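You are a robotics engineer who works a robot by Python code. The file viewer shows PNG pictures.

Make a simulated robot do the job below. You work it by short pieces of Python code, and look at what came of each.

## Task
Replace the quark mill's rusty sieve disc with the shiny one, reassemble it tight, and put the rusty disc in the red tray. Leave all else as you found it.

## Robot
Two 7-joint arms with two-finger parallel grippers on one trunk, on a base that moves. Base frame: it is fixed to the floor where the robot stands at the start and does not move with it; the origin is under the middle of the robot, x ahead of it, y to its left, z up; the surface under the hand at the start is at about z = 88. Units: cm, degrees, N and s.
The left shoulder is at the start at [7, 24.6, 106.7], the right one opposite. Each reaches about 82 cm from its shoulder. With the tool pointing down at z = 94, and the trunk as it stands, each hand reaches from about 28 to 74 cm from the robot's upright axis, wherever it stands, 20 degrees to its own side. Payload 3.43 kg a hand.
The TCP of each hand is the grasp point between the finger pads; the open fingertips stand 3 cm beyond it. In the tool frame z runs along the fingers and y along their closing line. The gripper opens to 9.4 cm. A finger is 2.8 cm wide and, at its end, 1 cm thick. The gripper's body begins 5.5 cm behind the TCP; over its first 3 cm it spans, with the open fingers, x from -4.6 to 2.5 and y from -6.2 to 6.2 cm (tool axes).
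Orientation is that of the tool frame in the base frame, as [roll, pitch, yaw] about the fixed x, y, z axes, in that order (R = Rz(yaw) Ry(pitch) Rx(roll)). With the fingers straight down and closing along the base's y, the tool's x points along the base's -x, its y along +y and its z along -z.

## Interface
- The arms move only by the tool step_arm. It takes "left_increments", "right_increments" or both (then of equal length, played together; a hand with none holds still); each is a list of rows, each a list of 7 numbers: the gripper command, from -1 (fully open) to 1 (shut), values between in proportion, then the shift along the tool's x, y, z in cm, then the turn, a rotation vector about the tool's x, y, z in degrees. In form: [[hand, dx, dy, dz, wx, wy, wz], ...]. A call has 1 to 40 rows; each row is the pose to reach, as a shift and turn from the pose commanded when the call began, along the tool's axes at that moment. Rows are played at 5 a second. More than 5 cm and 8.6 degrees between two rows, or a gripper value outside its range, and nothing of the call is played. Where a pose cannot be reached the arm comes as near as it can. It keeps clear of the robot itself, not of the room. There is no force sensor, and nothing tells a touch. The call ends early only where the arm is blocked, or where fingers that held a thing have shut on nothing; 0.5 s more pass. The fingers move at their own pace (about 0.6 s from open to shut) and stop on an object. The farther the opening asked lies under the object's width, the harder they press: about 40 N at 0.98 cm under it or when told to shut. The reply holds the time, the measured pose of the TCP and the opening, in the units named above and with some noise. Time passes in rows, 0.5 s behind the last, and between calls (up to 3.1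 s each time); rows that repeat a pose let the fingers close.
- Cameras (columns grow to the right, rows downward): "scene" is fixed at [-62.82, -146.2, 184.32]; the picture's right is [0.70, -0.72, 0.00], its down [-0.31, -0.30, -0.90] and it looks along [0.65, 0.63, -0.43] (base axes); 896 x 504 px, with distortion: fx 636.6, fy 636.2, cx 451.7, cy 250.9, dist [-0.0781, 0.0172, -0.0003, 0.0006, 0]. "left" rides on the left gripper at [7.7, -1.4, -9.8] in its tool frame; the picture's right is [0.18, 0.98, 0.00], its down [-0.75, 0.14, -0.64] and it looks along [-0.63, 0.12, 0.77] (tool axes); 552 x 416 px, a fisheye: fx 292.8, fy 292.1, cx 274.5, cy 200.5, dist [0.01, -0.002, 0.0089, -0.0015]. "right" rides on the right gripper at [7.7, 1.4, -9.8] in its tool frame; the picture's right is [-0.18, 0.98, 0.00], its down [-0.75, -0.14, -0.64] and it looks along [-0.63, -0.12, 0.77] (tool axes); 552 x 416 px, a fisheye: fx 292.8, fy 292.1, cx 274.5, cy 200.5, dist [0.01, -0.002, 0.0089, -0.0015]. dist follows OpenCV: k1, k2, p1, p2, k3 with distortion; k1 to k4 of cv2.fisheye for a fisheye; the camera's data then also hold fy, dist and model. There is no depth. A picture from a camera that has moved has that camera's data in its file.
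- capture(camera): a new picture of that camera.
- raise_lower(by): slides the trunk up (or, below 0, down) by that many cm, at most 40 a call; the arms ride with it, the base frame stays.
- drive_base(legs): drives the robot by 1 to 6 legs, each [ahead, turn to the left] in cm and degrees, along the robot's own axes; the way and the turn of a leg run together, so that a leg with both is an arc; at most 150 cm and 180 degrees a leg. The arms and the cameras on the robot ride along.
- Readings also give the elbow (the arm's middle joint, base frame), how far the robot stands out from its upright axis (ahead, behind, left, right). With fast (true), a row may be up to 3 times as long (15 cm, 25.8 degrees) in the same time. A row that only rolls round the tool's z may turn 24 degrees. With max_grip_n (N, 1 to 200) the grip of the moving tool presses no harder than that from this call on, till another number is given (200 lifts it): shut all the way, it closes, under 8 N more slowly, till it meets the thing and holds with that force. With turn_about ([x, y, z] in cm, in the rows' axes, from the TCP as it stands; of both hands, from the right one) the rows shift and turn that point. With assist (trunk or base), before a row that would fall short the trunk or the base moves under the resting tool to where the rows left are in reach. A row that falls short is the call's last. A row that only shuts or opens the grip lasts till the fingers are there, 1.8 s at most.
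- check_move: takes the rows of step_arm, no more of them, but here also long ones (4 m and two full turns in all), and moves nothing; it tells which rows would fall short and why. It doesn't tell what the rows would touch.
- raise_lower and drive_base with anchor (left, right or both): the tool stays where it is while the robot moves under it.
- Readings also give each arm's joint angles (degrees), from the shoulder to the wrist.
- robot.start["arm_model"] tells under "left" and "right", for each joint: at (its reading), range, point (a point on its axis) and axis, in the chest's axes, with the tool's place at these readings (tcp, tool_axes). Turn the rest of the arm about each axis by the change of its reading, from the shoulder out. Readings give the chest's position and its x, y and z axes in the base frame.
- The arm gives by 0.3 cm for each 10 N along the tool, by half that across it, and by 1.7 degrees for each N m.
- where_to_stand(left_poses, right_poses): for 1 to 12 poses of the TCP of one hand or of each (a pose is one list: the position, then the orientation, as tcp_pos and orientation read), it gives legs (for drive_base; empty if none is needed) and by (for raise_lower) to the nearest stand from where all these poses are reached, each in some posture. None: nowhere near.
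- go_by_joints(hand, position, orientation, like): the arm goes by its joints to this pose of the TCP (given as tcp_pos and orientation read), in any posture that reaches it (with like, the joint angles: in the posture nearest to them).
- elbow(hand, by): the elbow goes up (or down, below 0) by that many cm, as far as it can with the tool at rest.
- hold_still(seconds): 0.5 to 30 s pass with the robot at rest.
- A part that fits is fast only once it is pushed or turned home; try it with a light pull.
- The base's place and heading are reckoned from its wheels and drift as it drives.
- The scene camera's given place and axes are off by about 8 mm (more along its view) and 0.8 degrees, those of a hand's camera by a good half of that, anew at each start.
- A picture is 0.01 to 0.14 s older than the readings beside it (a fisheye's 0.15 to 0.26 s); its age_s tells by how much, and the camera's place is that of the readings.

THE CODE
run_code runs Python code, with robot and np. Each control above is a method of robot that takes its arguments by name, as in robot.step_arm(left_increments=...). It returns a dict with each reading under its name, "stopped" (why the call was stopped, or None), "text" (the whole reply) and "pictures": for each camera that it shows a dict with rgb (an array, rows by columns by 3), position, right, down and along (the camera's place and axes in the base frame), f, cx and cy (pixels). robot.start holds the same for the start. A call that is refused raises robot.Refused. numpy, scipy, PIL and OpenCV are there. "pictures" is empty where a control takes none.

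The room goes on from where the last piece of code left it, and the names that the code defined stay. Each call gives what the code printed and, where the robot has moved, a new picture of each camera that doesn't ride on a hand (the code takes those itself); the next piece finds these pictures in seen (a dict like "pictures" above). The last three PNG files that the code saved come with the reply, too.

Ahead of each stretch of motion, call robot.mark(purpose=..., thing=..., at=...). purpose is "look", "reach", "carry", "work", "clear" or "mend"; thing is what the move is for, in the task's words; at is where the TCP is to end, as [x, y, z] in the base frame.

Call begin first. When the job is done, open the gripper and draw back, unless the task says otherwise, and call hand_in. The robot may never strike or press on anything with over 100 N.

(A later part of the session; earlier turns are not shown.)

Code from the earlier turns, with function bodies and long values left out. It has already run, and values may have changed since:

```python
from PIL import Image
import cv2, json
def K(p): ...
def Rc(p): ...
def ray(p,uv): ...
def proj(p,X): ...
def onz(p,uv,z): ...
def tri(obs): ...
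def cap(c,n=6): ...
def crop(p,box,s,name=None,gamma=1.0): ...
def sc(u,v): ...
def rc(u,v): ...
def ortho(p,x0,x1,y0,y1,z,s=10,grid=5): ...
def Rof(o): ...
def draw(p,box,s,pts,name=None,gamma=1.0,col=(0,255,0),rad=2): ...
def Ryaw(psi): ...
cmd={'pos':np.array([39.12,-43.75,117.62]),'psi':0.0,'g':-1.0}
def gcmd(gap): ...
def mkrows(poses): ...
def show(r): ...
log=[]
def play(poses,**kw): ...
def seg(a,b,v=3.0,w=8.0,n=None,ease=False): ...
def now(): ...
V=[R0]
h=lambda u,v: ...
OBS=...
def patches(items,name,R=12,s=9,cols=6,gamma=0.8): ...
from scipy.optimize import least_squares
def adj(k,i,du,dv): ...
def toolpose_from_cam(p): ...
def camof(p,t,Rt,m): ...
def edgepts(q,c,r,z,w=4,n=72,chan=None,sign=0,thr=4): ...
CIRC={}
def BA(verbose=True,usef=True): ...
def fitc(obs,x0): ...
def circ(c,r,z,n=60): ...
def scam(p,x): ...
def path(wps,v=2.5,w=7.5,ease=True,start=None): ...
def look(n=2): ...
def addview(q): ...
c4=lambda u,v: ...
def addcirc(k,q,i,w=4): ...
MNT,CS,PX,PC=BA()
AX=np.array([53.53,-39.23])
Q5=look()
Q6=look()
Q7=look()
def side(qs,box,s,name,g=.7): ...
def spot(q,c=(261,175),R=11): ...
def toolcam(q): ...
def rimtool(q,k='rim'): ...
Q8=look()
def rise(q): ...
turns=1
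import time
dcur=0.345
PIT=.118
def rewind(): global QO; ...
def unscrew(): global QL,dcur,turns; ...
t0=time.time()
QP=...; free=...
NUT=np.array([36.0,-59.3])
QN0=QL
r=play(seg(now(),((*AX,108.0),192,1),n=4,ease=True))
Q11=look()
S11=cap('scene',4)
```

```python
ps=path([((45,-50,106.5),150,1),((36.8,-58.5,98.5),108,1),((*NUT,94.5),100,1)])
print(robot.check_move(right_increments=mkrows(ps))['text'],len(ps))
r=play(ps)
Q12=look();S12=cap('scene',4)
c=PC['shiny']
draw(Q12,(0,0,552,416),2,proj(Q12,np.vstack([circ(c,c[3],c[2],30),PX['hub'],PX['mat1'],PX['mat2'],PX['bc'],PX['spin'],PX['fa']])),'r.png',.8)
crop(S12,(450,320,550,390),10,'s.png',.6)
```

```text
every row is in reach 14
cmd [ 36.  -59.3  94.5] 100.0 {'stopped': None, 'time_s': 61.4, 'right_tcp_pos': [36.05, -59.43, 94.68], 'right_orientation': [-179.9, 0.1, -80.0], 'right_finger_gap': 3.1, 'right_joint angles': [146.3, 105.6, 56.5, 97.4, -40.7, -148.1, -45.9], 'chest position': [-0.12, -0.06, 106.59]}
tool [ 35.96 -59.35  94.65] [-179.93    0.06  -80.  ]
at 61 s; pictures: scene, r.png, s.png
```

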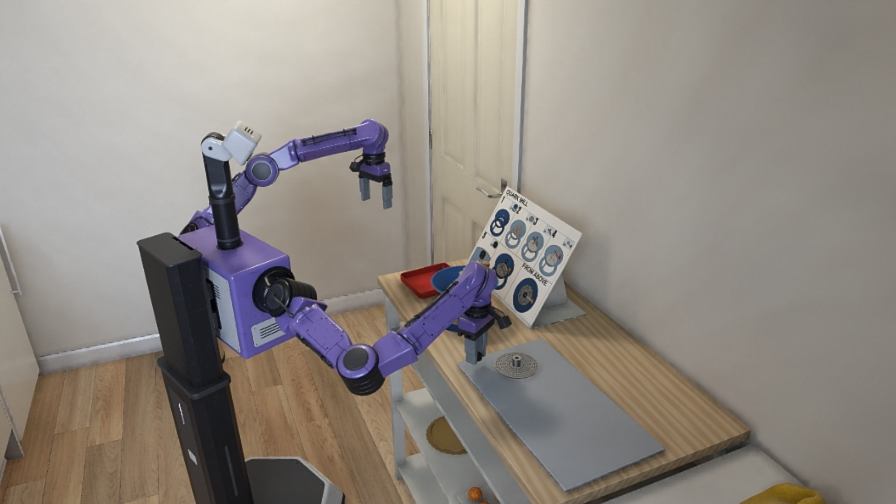

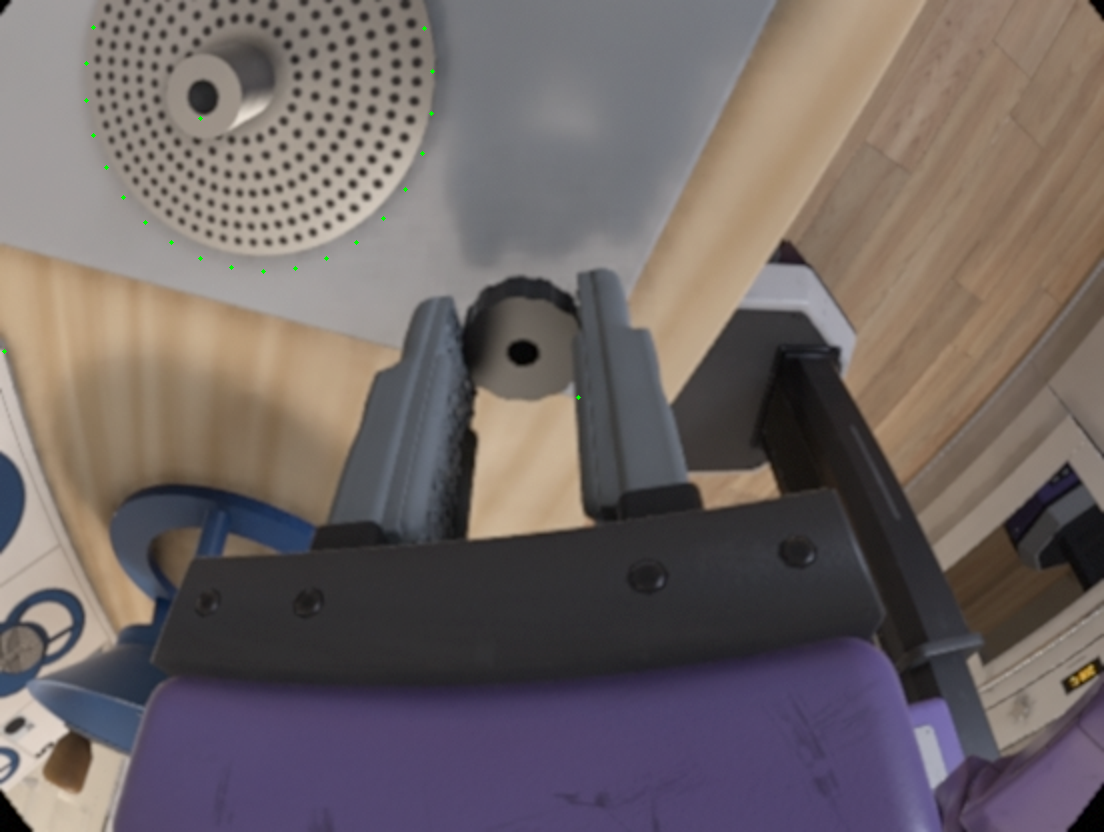

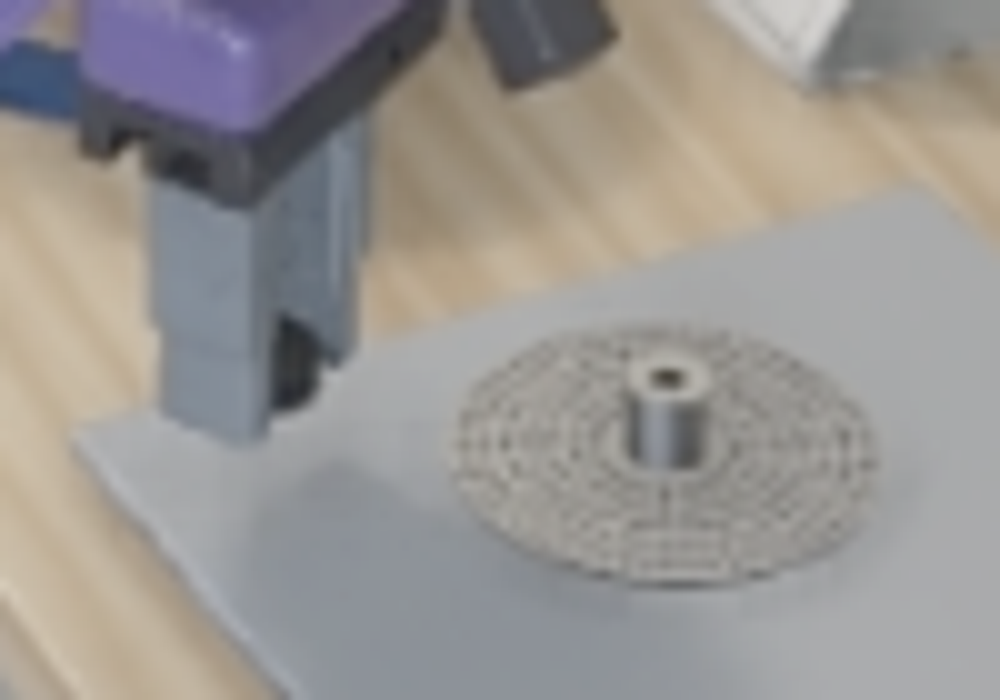

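```python
print(log[-1][1]['right_elbow'])
for q in(Q5,Q7,Q8,Q11):
    i=addview(q);addcirc('rim',q,i);addcirc('rusty',q,i)
    if q is not Q11: OBS['spin'][i]=tuple(spot(q)[:2])
i=addview(Q12);I12=i
OBS['hub'][i]=h(203,97)
c,e=fitc([(Q12,[h(86,70),h(436,60),h(265,256),h(140,206),h(375,205)])],PC['shiny']);print(c)
CIRC['shiny']['o'][i]=edgepts(Q12,c,c[3],c[2],w=2,n=50,chan=[-.5,0,.5],sign=1,thr=1.5)
print(len(CIRC['shiny']['o'][i]))
MNT,CS,PX,PC=BA()
# mat edges
e1={0:[h(363,100),h(360,200),h(359,330)],1:[h(330,216),h(420,312),h(510,405)],2:[h(420,353),h(530,365),h(650,383)],3:[h(575,417),h(720,342),h(850,274)],I12:[h(10,247),h(200,298),h(390,345)]}
e2={0:[h(10,98),h(150,83),h(340,82)],1:[h(290,210),h(180,330),h(90,447)],3:[h(580,440),h(630,492)],I12:[h(772,8),h(712,140),h(634,290)]}
for e in(e1,e2):
    def res(x):
        P=np.vstack([onz(CS[i],p,x[2]) for i,p in e.items()]);return (P[:,0]-34.3)*np.cos(x[0])+(P[:,1]+54.2)*np.sin(x[0])-x[1]
    s=least_squares(res,[1.2 if e is e1 else -.35,0,88.4]);print(np.degrees(s.x[0]),s.x,s.fun)
```

```text
[5.29, -52.98, 101.3]
[ 35.3  -67.77 104.51   0.  ]
10
cost 65.36675809885892 666 mount [ 0.49  0.67 -0.12 -0.39  0.52  0.33] [0.07 0.04 0.13 0.11 0.14 0.16] f [1.36 3.   0.08] 
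 [[-0.06  0.03  0.05  0.08  0.01 -0.11]
 [ 0.04 -0.15  0.   -0.06 -0.07 -0.1 ]
 [-0.02 -0.01 -0.15 -0.07  0.09  0.09]
 [-0.01  0.03  0.07  0.03 -0.02  0.26]
 [ 0.01 -0.03  0.05 -0.02 -0.04 -0.  ]
 [ 0.02  0.02 -0.03  0.   -0.03 -0.  ]
 [-0.06 -0.06  0.01 -0.07  0.02  0.  ]
 [ 0.04 -0.03 -0.03  0.01 -0.02  0.  ]
 [ 0.01  0.07 -0.02  0.02 -0.02 -0.  ]
 [ 0.01  0.12 -0.01  0.03  0.02  0.04]]
spin [ 53.52 -39.21 103.27] [0.03 0.03 0.12]
hub [ 43.62 -66.07  91.14] [0.08 0.11 0.16]
mat1 [ 34.25 -54.37  88.21] [0.1  0.14 0.26]
mat2 [ 58.3  -63.05  88.76] [0.14 0.3  0.38]
fa [ 66.39 -50.91  94.05] [0.1  0.09 0.17]
fah [ 64.95 -54.46  94.05] [0.1  0.09 0.17]
bc [ 60.48 -57.64  88.11] [0.2  0.18 0.37]
n6 [ 74.08 -37.73  97.59] [0.32 0.11 0.34]
rim [ 53.51 -39.2   99.38   9.46] [0.04 0.03 0.12 0.04]
rusty [ 53.52 -39.21  95.25   5.57] [0.04 0.03 0.12 0.02]
nut [ 53.51 -39.25 103.09   1.61] [0.05 0.05 0.14 0.03]
shiny [ 43.68 -65.98  89.01   5.53] [0.08 0.11 0.16 0.02]
69.43979185835839 [ 1.21  0.05 88.59] [-0.04  0.05 -0.02  0.07 -0.1  -0.2  -0.06  0.18  0.06 -0.01  0.03  0.02
  0.06  0.08 -0.11]
-20.048505893056078 [-0.35 -0.03 88.4 ] [-0.01 -0.05  0.04  0.03  0.05  0.03  0.1   0.17 -0.08 -0.19 -0.09]
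at 61 s; pictures: none, as the robot has not moved
```

```python
def fitc_z(q,pts,z,x0):
    P=onz(q,pts,z)[:,:2]
    s=least_squares(lambda c:np.hypot(*(P-c[:2]).T)-c[2],x0,loss='soft_l1',f_scale=.03);return s.x,np.median(np.abs(s.fun))
c,e=fitc_z(CS[I12],[h(86,70),h(436,60),h(265,256),h(140,206),h(375,205)],88.9,[43.6,-66,5.5]);print(c,e)
CIRC['shiny']['o'][I12]=edgepts(CS[I12],c,c[2],88.9,w=2,n=60,thr=3);print(len(CIRC['shiny']['o'][I12]))
MNT,CS,PX,PC=BA(False);print(MNT,PX['hub'],PC)
r=play(seg(now(),((*NUT,91.5),100,1),n=5,ease=True))
Q13=look();S13=cap('scene',4)
c=PC['shiny']
draw(Q13,(0,0,552,416),2,proj(Q13,np.vstack([circ(c,c[3],c[2],30),PX['hub']])),'r.png',.8)
crop(S13,(450,320,550,390),10,'s.png',.6)
```

```text
[ 43.74 -66.04   5.59] 0.03194456178170313
33
[ 0.49  0.67 -0.13 -0.39  0.54  0.31] [ 43.62 -66.05  91.16] {'rim': array([ 53.52, -39.2 ,  99.37,   9.47]), 'rusty': array([ 53.52, -39.21,  95.25,   5.57]), 'nut': array([ 53.51, -39.25, 103.09,   1.61]), 'shiny': array([ 43.69, -66.02,  88.97,   5.54])}
cmd [ 36.  -59.3  91.5] 100.0 {'stopped': None, 'time_s': 62.8, 'right_tcp_pos': [36.05, -59.24, 92.12], 'right_orientation': [-179.6, -0.1, -80.0], 'right_finger_gap': 3.1, 'right_joint angles': [145.1, 107.5, 54.6, 98.3, -47.8, -140.9, -51.9], 'chest position': [-0.08, -0.01, 106.71]}
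tool [ 36.06 -59.3   92.09] [-179.66   -0.21  -80.02]
at 63 s; pictures: scene, r.png, s.png
```

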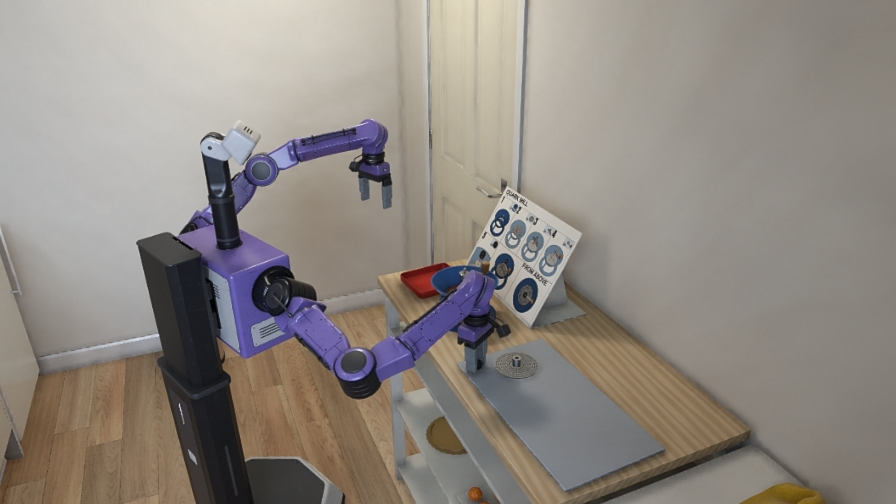

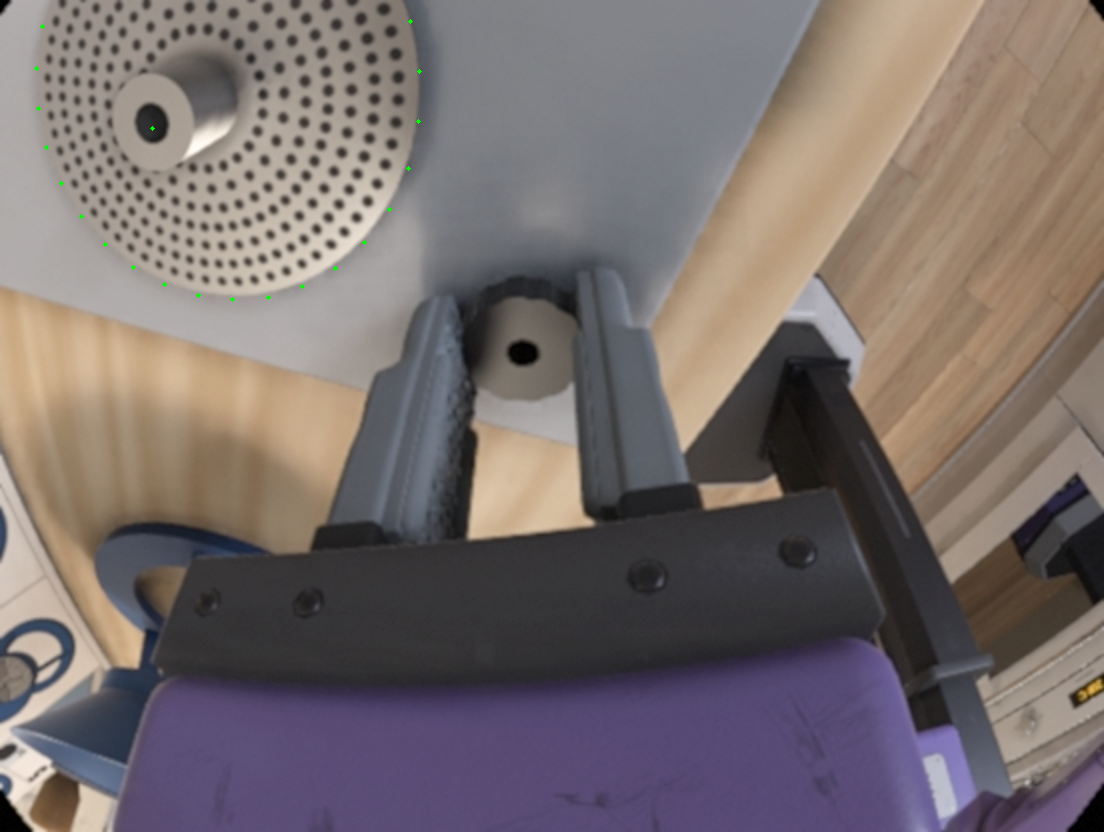

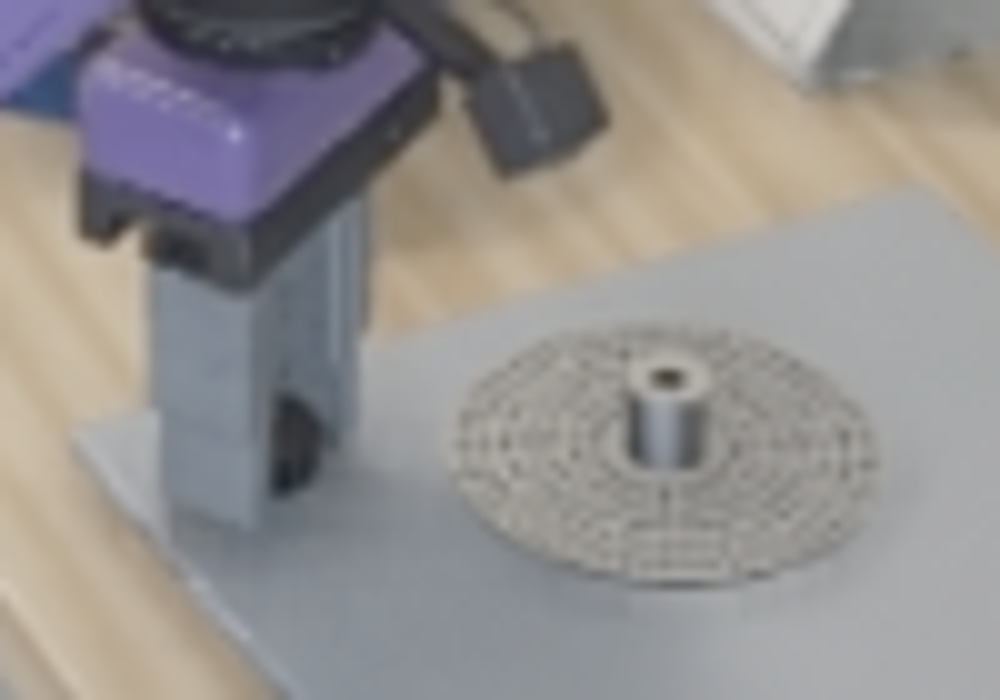

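```python
def recam(q): 
    c=camof(q,*q['tp'],MNT);return c
def orthoc(q,c,z,R=10,s=25,g=.7):
    o=ortho(q,c[0]-R,c[0]+R,c[1]-R,c[1]+R,z,s,0);o=(255*(o/255.)**g).astype(np.uint8)
    for a in range(-R,R+1):
        for b in range(-R,R+1): cv2.circle(o,(int((R+a)*s),int((R+b)*s)),2 if a==0 or b==0 else 1,(0,255,0) if a==0 or b==0 else (255,255,0),-1)
    return o
Image.fromarray(np.vstack([np.hstack([orthoc(q,AX,101.0,10,22) for q in(recam(Q11),CS[2],recam(Q7))]),np.hstack([orthoc(q,AX,98,10,22) for q in(recam(Q6),CS[2],recam(Q7))])])).save('o.png')
a=crop(V[2],(440,170,552,300),5,None,.8).rotate(120);b=crop(V[2],(420,0,532,130),5,None,.8).rotate(120)
Image.fromarray(np.hstack([np.array(a),np.array(b)])).save('b.png')
crop(V[2],(235,10,425,120),7,'r.png',.6)
```

```text
at 63 s; pictures: o.png, b.png, r.png
```

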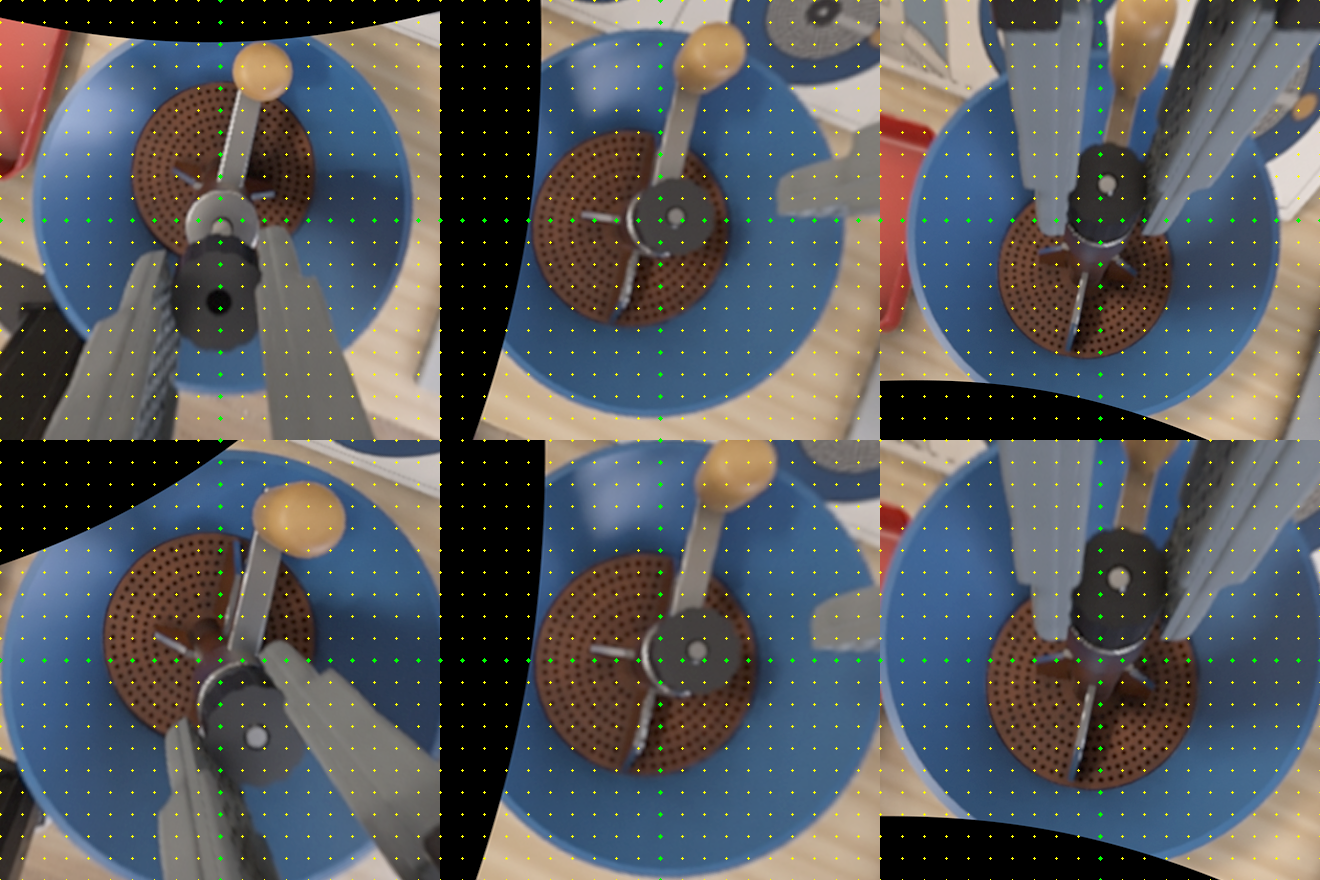

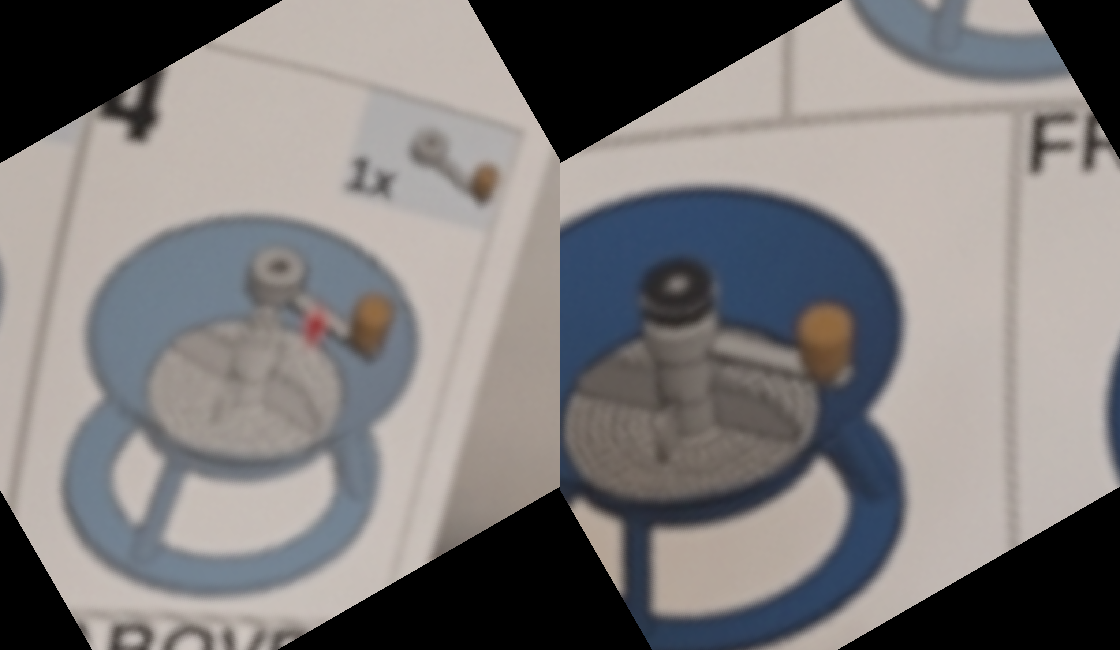

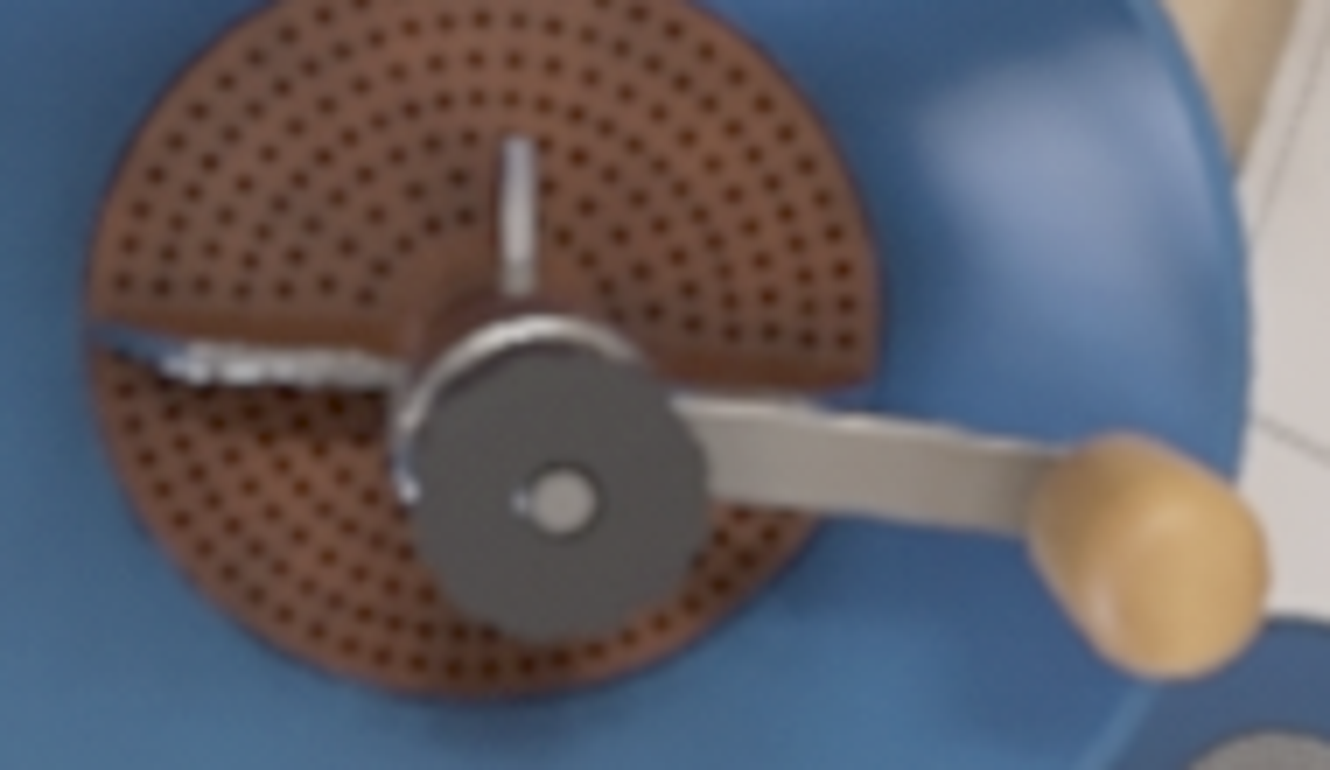

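```python
AX=np.array([53.53,-39.22]);CPSI=-11.5
robot.mark(purpose='clear',thing="the mill's black knob",at=[*NUT,96])
g=gcmd(5.0)
r=play([((*NUT,92.0),100,1),((*NUT,92.0),100,g),((*NUT,93),100,g),((*NUT,95.5),97,g)])
Q14=look();S14=cap('scene',2)
robot.mark(purpose='reach',thing="the mill's crank",at=[*AX,103.2])
ps=path([((38,-57,102),75,g),((48,-45.5,108.5),20,g),((*AX,107.3),CPSI,g)])
print(robot.check_move(right_increments=mkrows(ps))['text'],len(ps))
r=play(ps);print(r['right_elbow'])
Q15=look();rise(Q15)
side((Q14,Q15),(130,0,420,280),2.3,'r.png')
Image.fromarray(orthoc(Q15,AX,101.0,10,40)).save('o.png')
```

```text
cmd [ 36.  -59.3  95.5] 97.0 {'stopped': None, 'time_s': 64.3, 'right_tcp_pos': [36.08, -59.3, 95.56], 'right_orientation': [-179.8, 0.2, -82.9], 'right_finger_gap': 4.99, 'right_joint angles': [141.1, 103.9, 61.3, 96.9, -39.3, -146.9, -43.5], 'chest position': [0.06, -0.08, 106.59]}
tool [ 36.05 -59.3   95.57] [-179.76    0.14  -82.96]
every row is in reach 16
cmd [ 53.53 -39.22 107.3 ] -11.5 {'stopped': None, 'time_s': 68.0, 'right_tcp_pos': [53.61, -39.43, 107.38], 'right_orientation': [-180.0, -0.3, 168.7], 'right_finger_gap': 4.99, 'right_joint angles': [130.1, 55.3, 64.5, 76.6, -23.4, -130.3, 77.0], 'chest position': [0.07, 0.04, 106.7]}
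[22.19, -47.01, 117.93]
tool [ 53.54 -39.34 107.39] [-179.94   -0.37  168.65]
rim [-0.13  0.26  7.99] [-0.12  0.25 12.11] [263.1  176.    10.32]
at 68 s; pictures: scene, r.png, o.png
```

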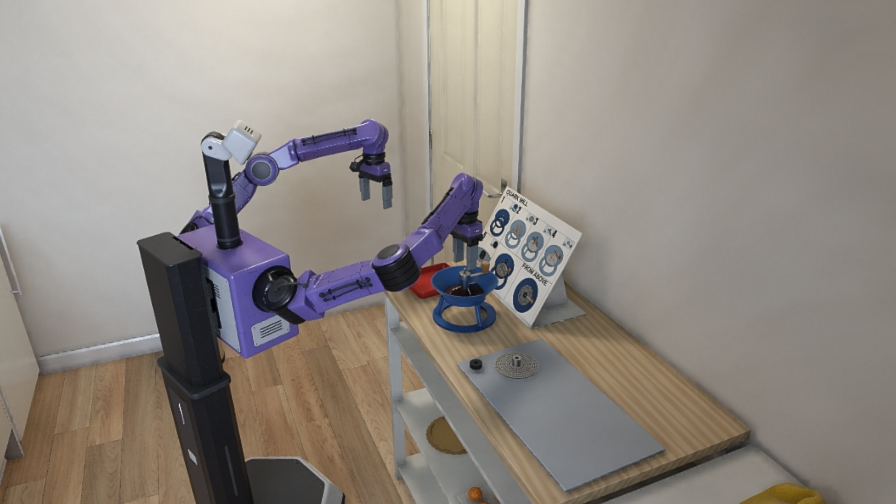

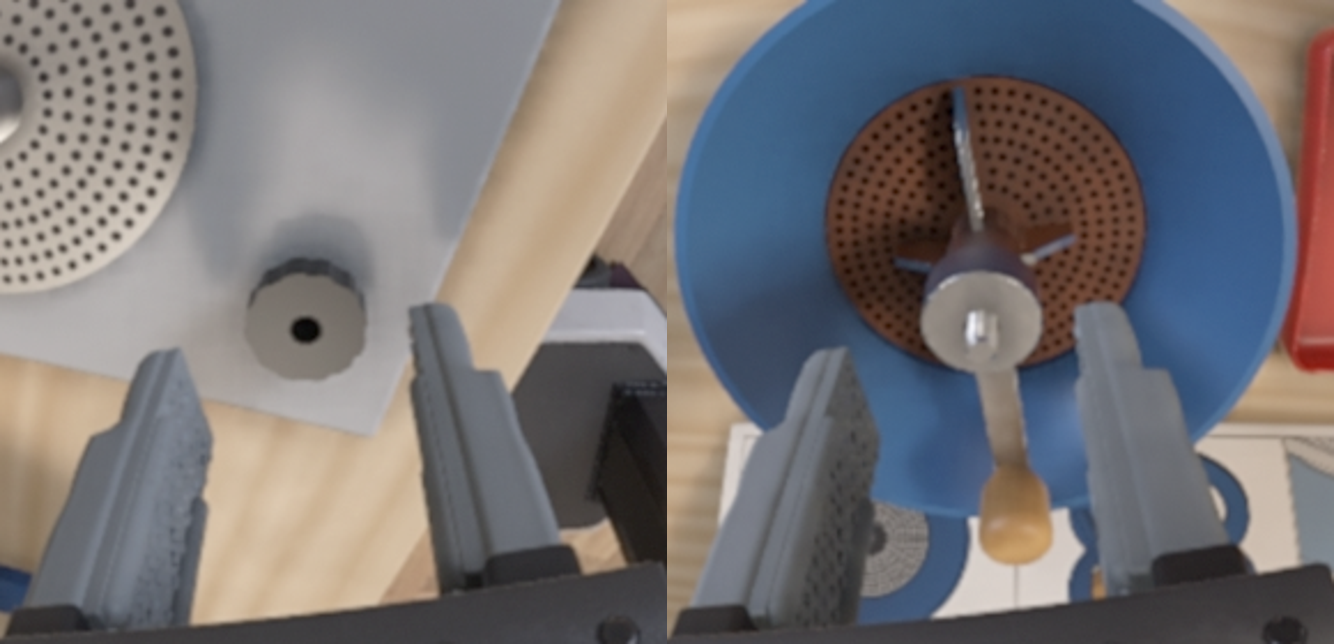

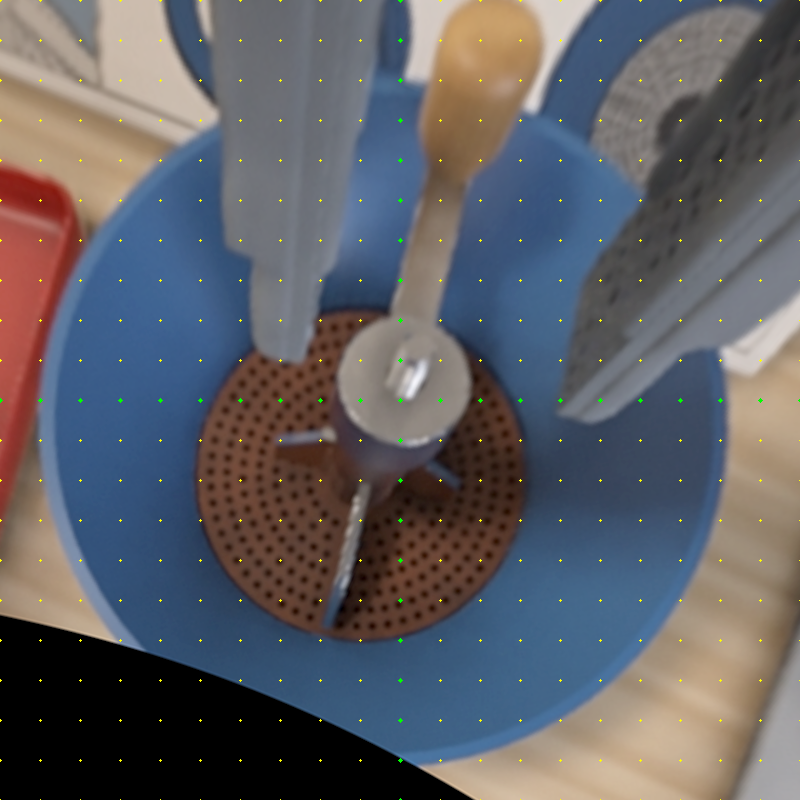

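```python
def t2w(v): return (Ryaw(cmd['psi'])@np.array([v[0],v[1],0.]))[:2]
xy=cmd['pos'][:2]+.5*t2w([-.13,.26])
r=play(seg(now(),((*xy,103.25),CPSI,gcmd(4.6)),n=5,ease=True))
Q16=look();a=rimtool(Q16,'rusty');print(a,rimtool(Q16))
if np.hypot(*a[:2])<.3 and not r['stopped']:
    xy=cmd['pos'][:2]+t2w(a)
    r=play([((*xy,103.25),CPSI,gcmd(4.0)),((*xy,103.25),CPSI,1)],max_grip_n=30)
    Q17=look();print(rimtool(Q17,'rusty'),rimtool(Q17));S17=cap('scene',2)
    side((Q16,Q17),(130,0,420,280),2.3,'r.png');crop(S17,(435,245,500,305),14,'s.png',.6)
```

```text
cmd [ 53.62 -39.11 103.25] -11.5 {'stopped': None, 'time_s': 69.5, 'right_tcp_pos': [53.81, -39.11, 103.33], 'right_orientation': [-179.9, -0.3, 168.8], 'right_finger_gap': 4.7, 'right_joint angles': [126.7, 57.9, 64.0, 80.9, -29.7, -123.0, 73.9], 'chest position': [0.08, 0.04, 106.71]}
tool [ 53.71 -39.11 103.31] [-179.93   -0.36  168.73]
[ 0.07 -0.1   8.07] [ 0.07 -0.09  3.91]
cmd [ 53.53 -39.19 103.25] -11.5 {'stopped': None, 'time_s': 70.6, 'right_tcp_pos': [53.63, -39.12, 103.18], 'right_orientation': [-179.8, 0.1, 168.6], 'right_finger_gap': 3.2, 'right_joint angles': [127.1, 58.4, 63.9, 81.8, -30.3, -122.6, 74.2], 'chest position': [0.09, 0.04, 106.7]}
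tool [ 53.54 -39.12 103.15] [-179.82    0.07  168.6 ]
[0.01 0.   8.01] [0.01 0.01 3.81]
at 71 s; pictures: scene, r.png, s.png
```

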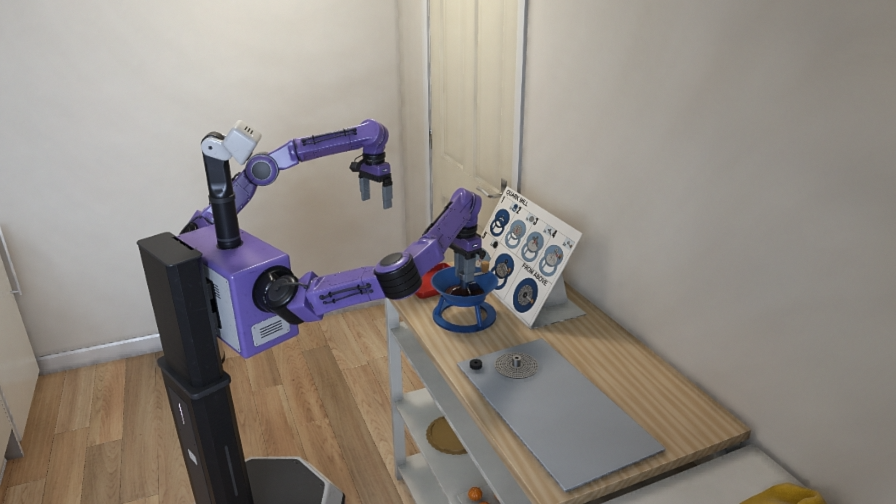

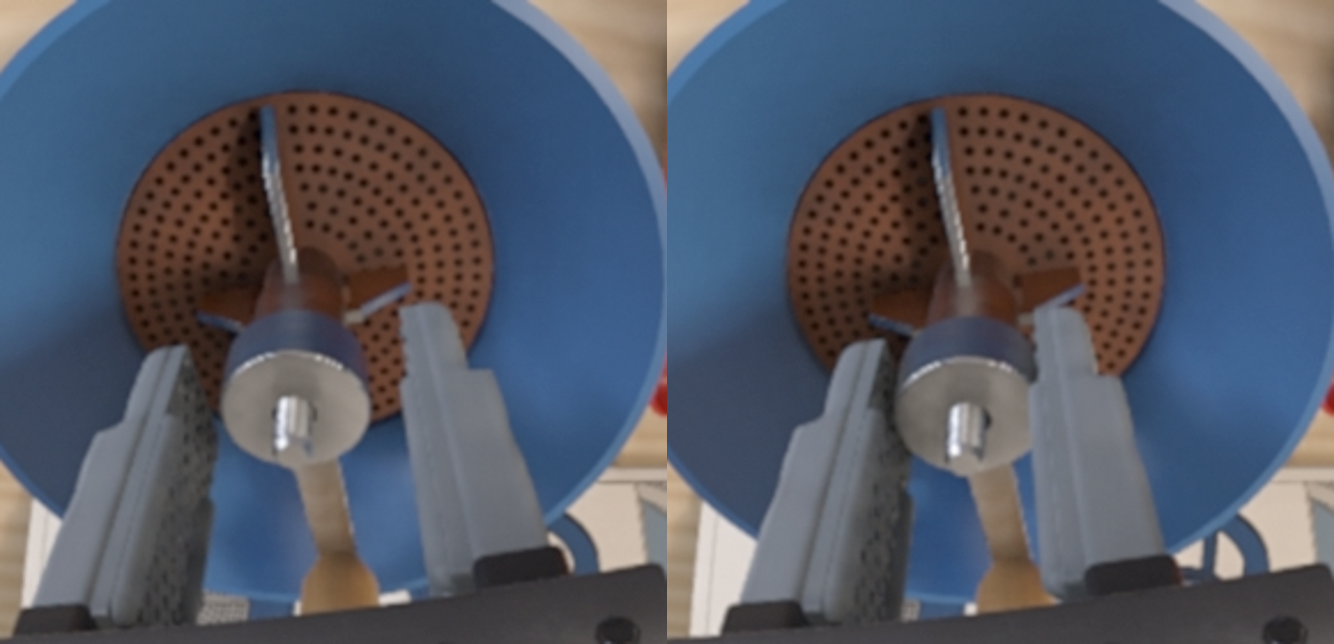

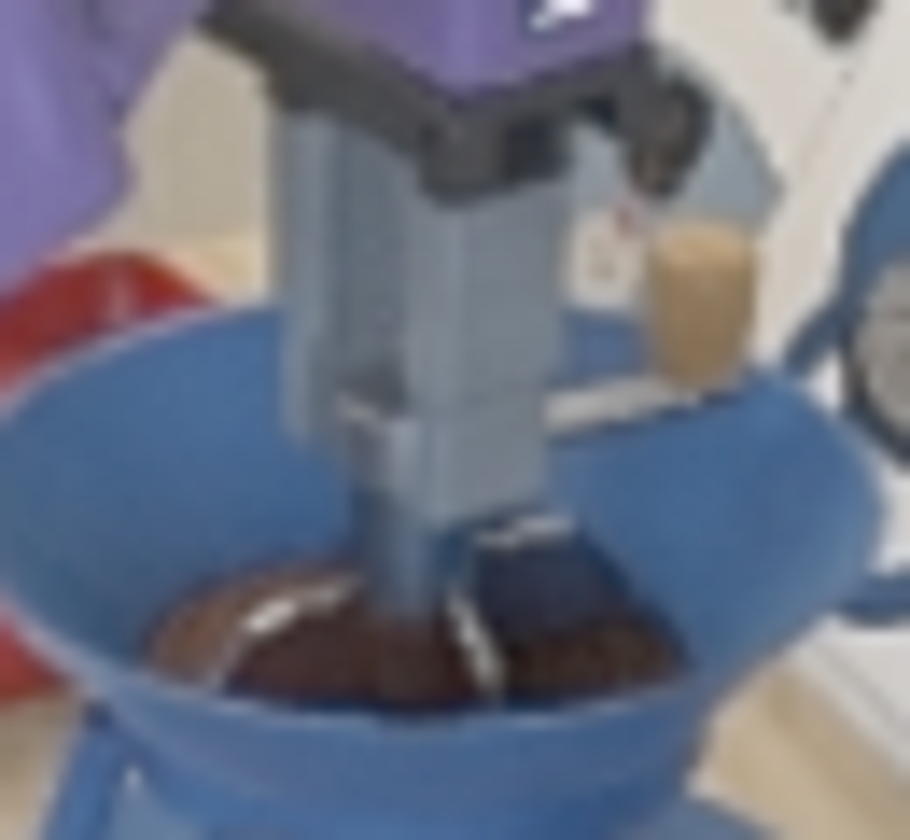

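```python
robot.mark(purpose='carry',thing="the mill's crank, to the mat",at=[32.5,-67,92])
xy=cmd['pos'][:2].copy()
r=play(seg(now(),((*xy,108.6),CPSI,1),n=8,ease=True))
Q18=look();print(rimtool(Q18,'rusty'),rimtool(Q18));S18=cap('scene',4)
side((Q17,Q18),(130,0,420,280),2.3,'r.png');crop(S18,(435,235,500,305),14,'s.png',.6)
```

```text
cmd [ 53.53 -39.19 108.6 ] -11.5 {'stopped': None, 'time_s': 72.6, 'right_tcp_pos': [53.52, -39.04, 108.59], 'right_orientation': [-179.9, 0.0, 168.5], 'right_finger_gap': 3.2, 'right_joint angles': [131.9, 54.2, 63.5, 75.6, -21.7, -131.3, 77.7], 'chest position': [0.06, -0.06, 106.64]}
tool [ 53.52 -39.08 108.58] [-179.95   -0.05  168.44]
[-0.06 -0.06 13.19] [-0.07 -0.05  9.05]
at 73 s; pictures: scene, r.png, s.png
```

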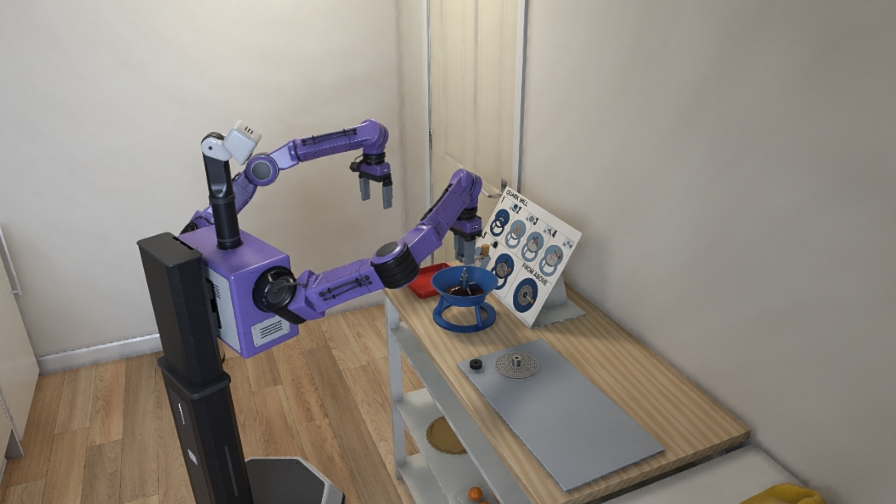

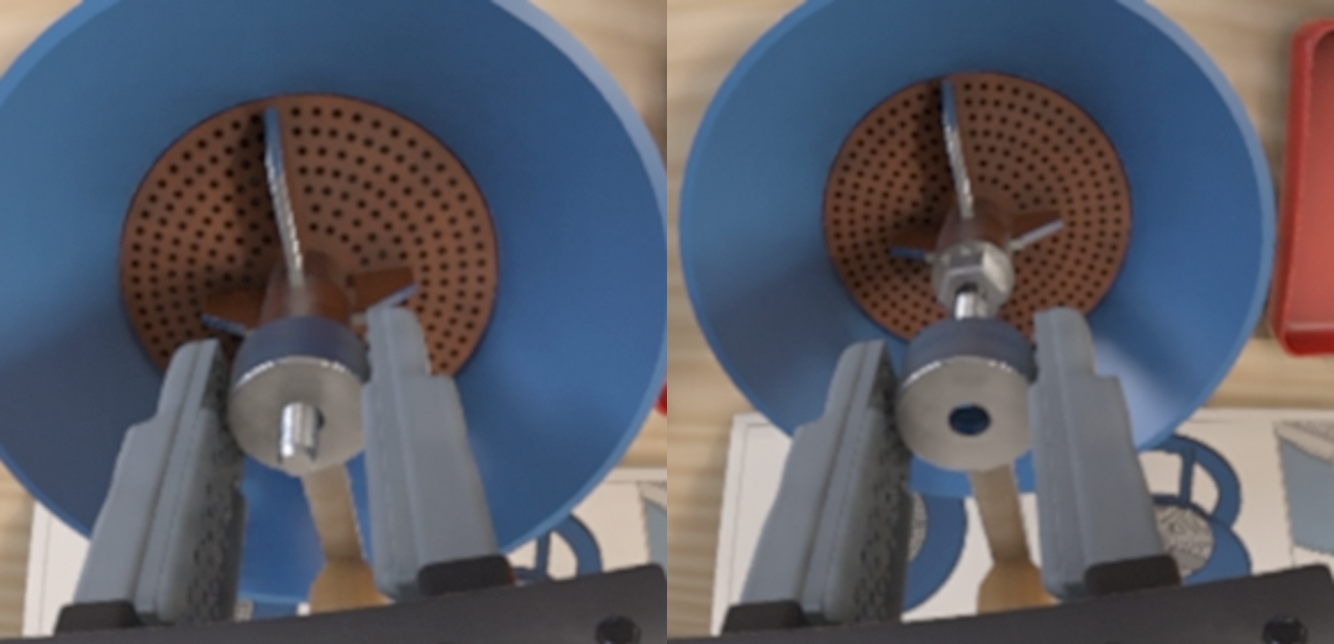

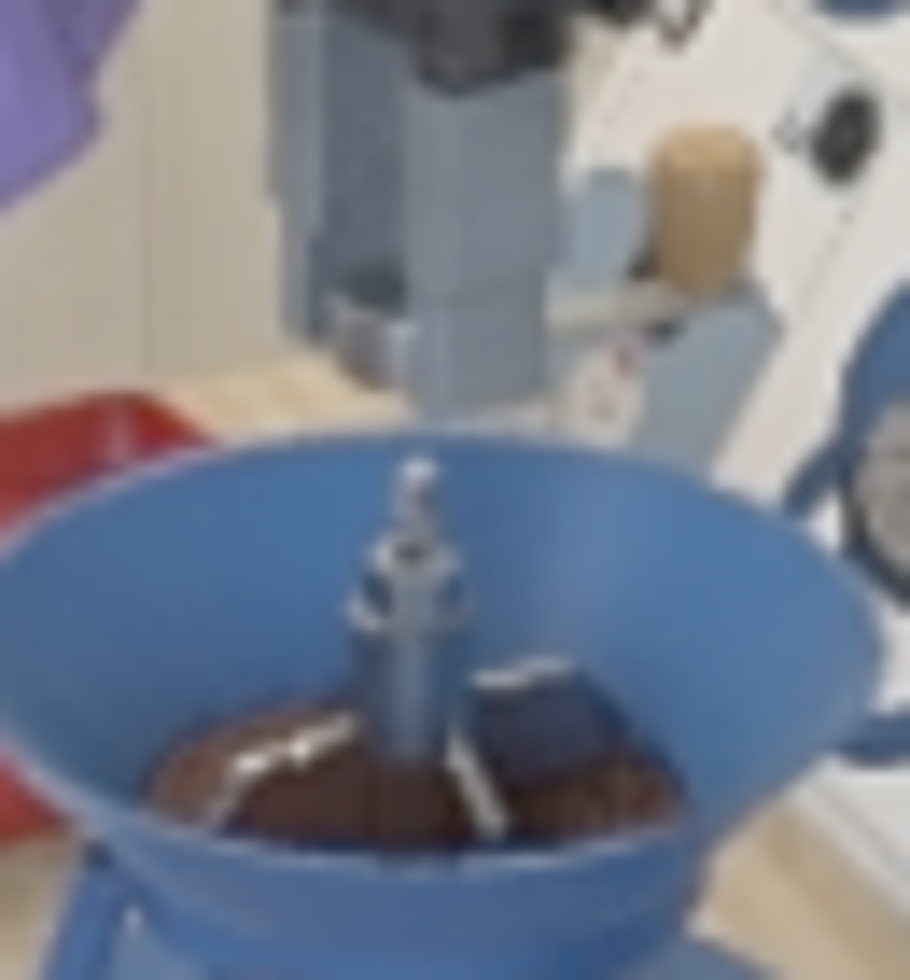

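```python
CR=np.array([33.0,-77.8])
robot.mark(purpose='carry',thing="the mill's crank, to the mat",at=[*CR,91.8])
ps=path([((46,-52,108),-22,1),((34.5,-75.3,99),-38,1),((*CR,94.3),-40,1)],v=3.2)
ps+=seg(ps[-1],((*CR,91.75),-40,1),n=4,ease=True)
t=robot.check_move(right_increments=mkrows(ps))['text'];print(t,len(ps))
if t.startswith('every'):
    r=play(ps);print(r['right_elbow'])
    Q19=look();S19=cap('scene',4)
    crop(Q19,(0,0,552,416),2,'r.png',.8);crop(S19,(460,340,560,420),10,'s.png',.6)
```

```text
every row is in reach 20
cmd [ 33.   -77.8   91.75] -40.0 {'stopped': None, 'time_s': 77.1, 'right_tcp_pos': [32.96, -77.79, 91.86], 'right_orientation': [179.8, 0.2, 140.1], 'right_finger_gap': 3.2, 'right_joint angles': [140.4, 89.9, 48.8, 49.0, -55.4, -119.4, 39.0], 'chest position': [0.06, -0.06, 106.62]}
[10.06, -53.61, 107.17]
tool [ 32.99 -77.78  91.84] [179.83   0.15 140.14]
at 77 s; pictures: scene, r.png, s.png
```

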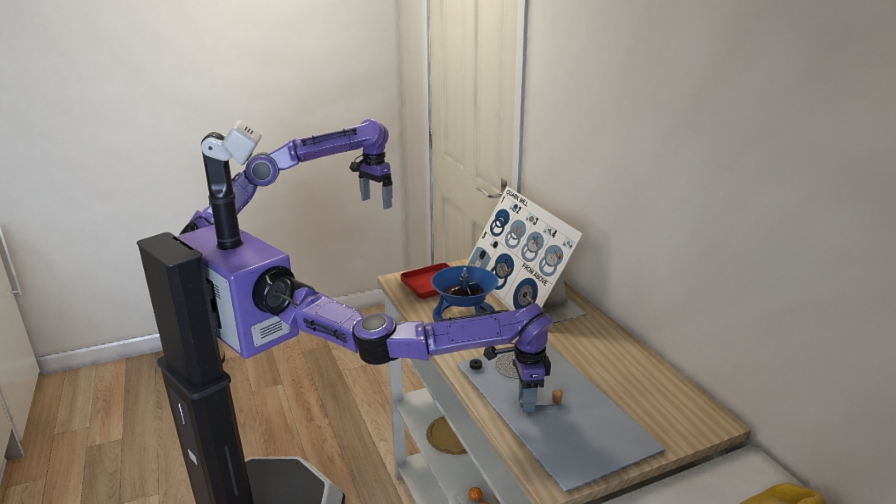

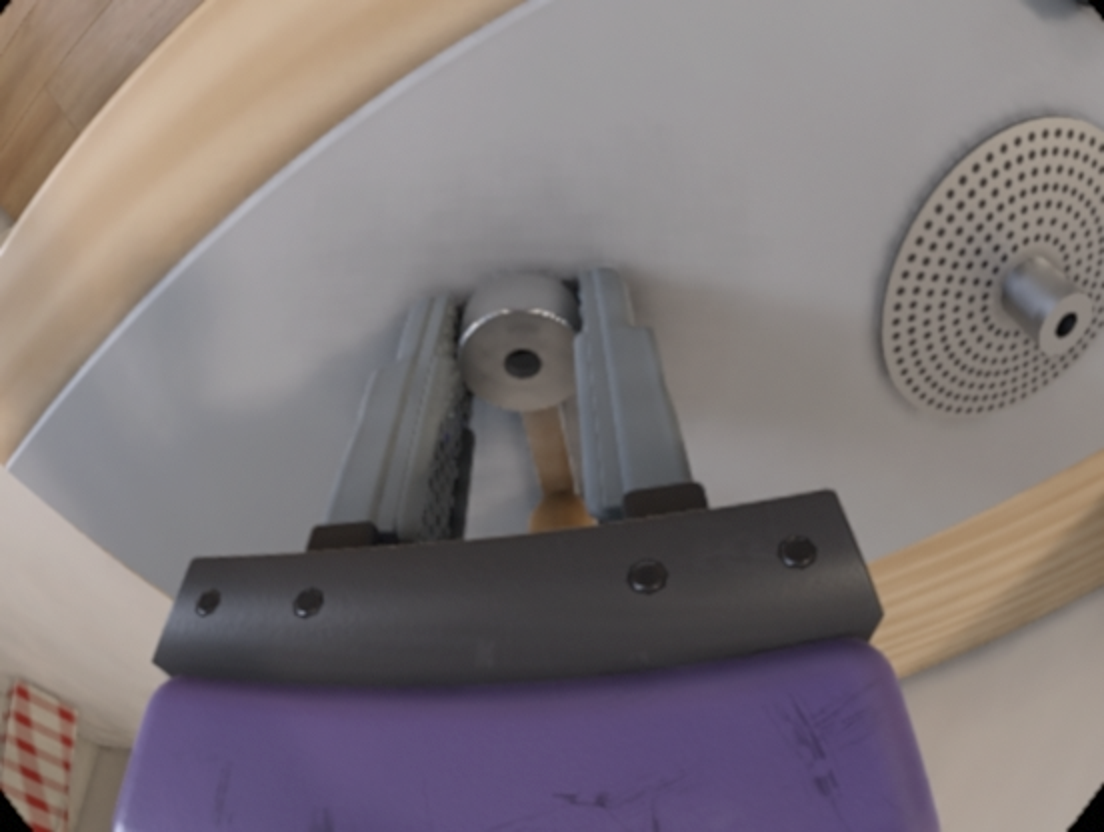

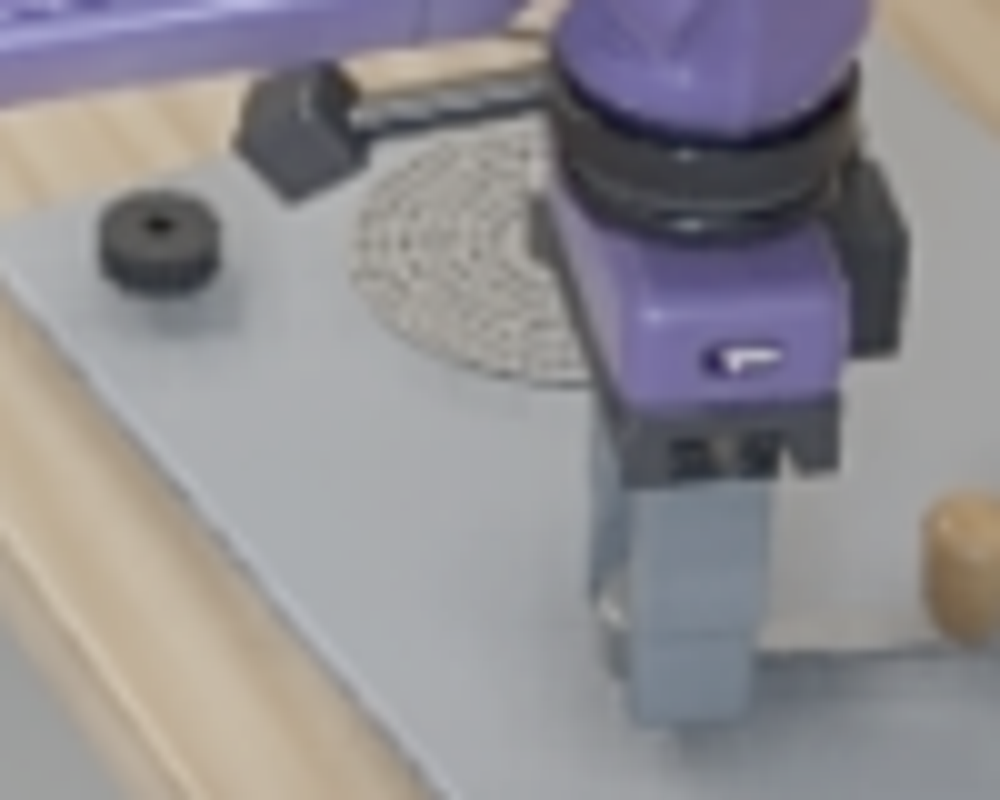

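```python
s2=lambda u,v:(130+(u%667)/2.3-.5,v/2.3-.5)
print('short blade knee',tri([(CS[4],c4(355,327)),(recam(Q18),s2(1027,239)),(CS[2],(235+518/7-.5,10+262/7-.5))]))
print('short blade tip',tri([(CS[4],c4(285,274)),(recam(Q18),s2(1060,224)),(CS[2],(235+518/7-.5,10+137/7-.5))]))
robot.mark(purpose='clear',thing="the mill's crank",at=[*CR,96.5])
g=gcmd(4.8)
r=play([((*CR,91.75),-40,g),((*CR,92.7),-40,g),((*CR,95),-40,g),((*CR,96.5),-40,g)])
Q20=look();S20=cap('scene',4)
robot.mark(purpose='reach',thing="the mill's rotor",at=[*AX,101.7])
g=gcmd(4.2)
ps=path([((35,-73,103),-35,g),((48,-47,108.5),-17,g),((*AX,107.0),CPSI,g),((*AX,104.5),CPSI,g)],v=3.2)
r=play(ps)
Q21=look();print(rimtool(Q21,'rusty'),rimtool(Q21));S21=cap('scene',6)
side((Q20,Q21),(130,0,420,280),2.3,'r.png')
side((S19,S21),(510,380,575,425),10,'s.png',.8)
```

```text
short blade knee (array([ 53.86, -37.61,  97.72]), [array([-1.1, -0.2]), array([-1.8,  0.7]), array([-0.3, -0.8])])
short blade tip (array([ 54.22, -36.31,  96.43]), [array([-0.6, -0.3]), array([ 0.2, -0.2]), array([-0. ,  0.7])])
cmd [ 33.  -77.8  96.5] -40.0 {'stopped': None, 'time_s': 78.7, 'right_tcp_pos': [33.09, -77.94, 96.47], 'right_orientation': [179.7, 0.2, 140.1], 'right_finger_gap': 4.83, 'right_joint angles': [143.3, 86.3, 50.9, 45.2, -52.4, -127.6, 42.2], 'chest position': [0.05, -0.05, 106.62]}
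tool [ 33.04 -77.98  96.48] [179.73   0.08 140.12]
cmd [ 53.53 -39.22 104.5 ] -11.5 {'stopped': None, 'time_s': 82.6, 'right_tcp_pos': [53.58, -39.09, 104.69], 'right_orientation': [179.8, 0.0, 168.5], 'right_finger_gap': 4.12, 'right_joint angles': [131.6, 56.7, 59.1, 80.5, -27.2, -122.4, 73.0], 'chest position': [0.06, -0.03, 106.69]}
tool [ 53.45 -39.1  104.64] [179.84  -0.03 168.52]
[-0.06  0.    9.41] [-0.06  0.    5.25]
at 83 s; pictures: scene, r.png, s.png
```

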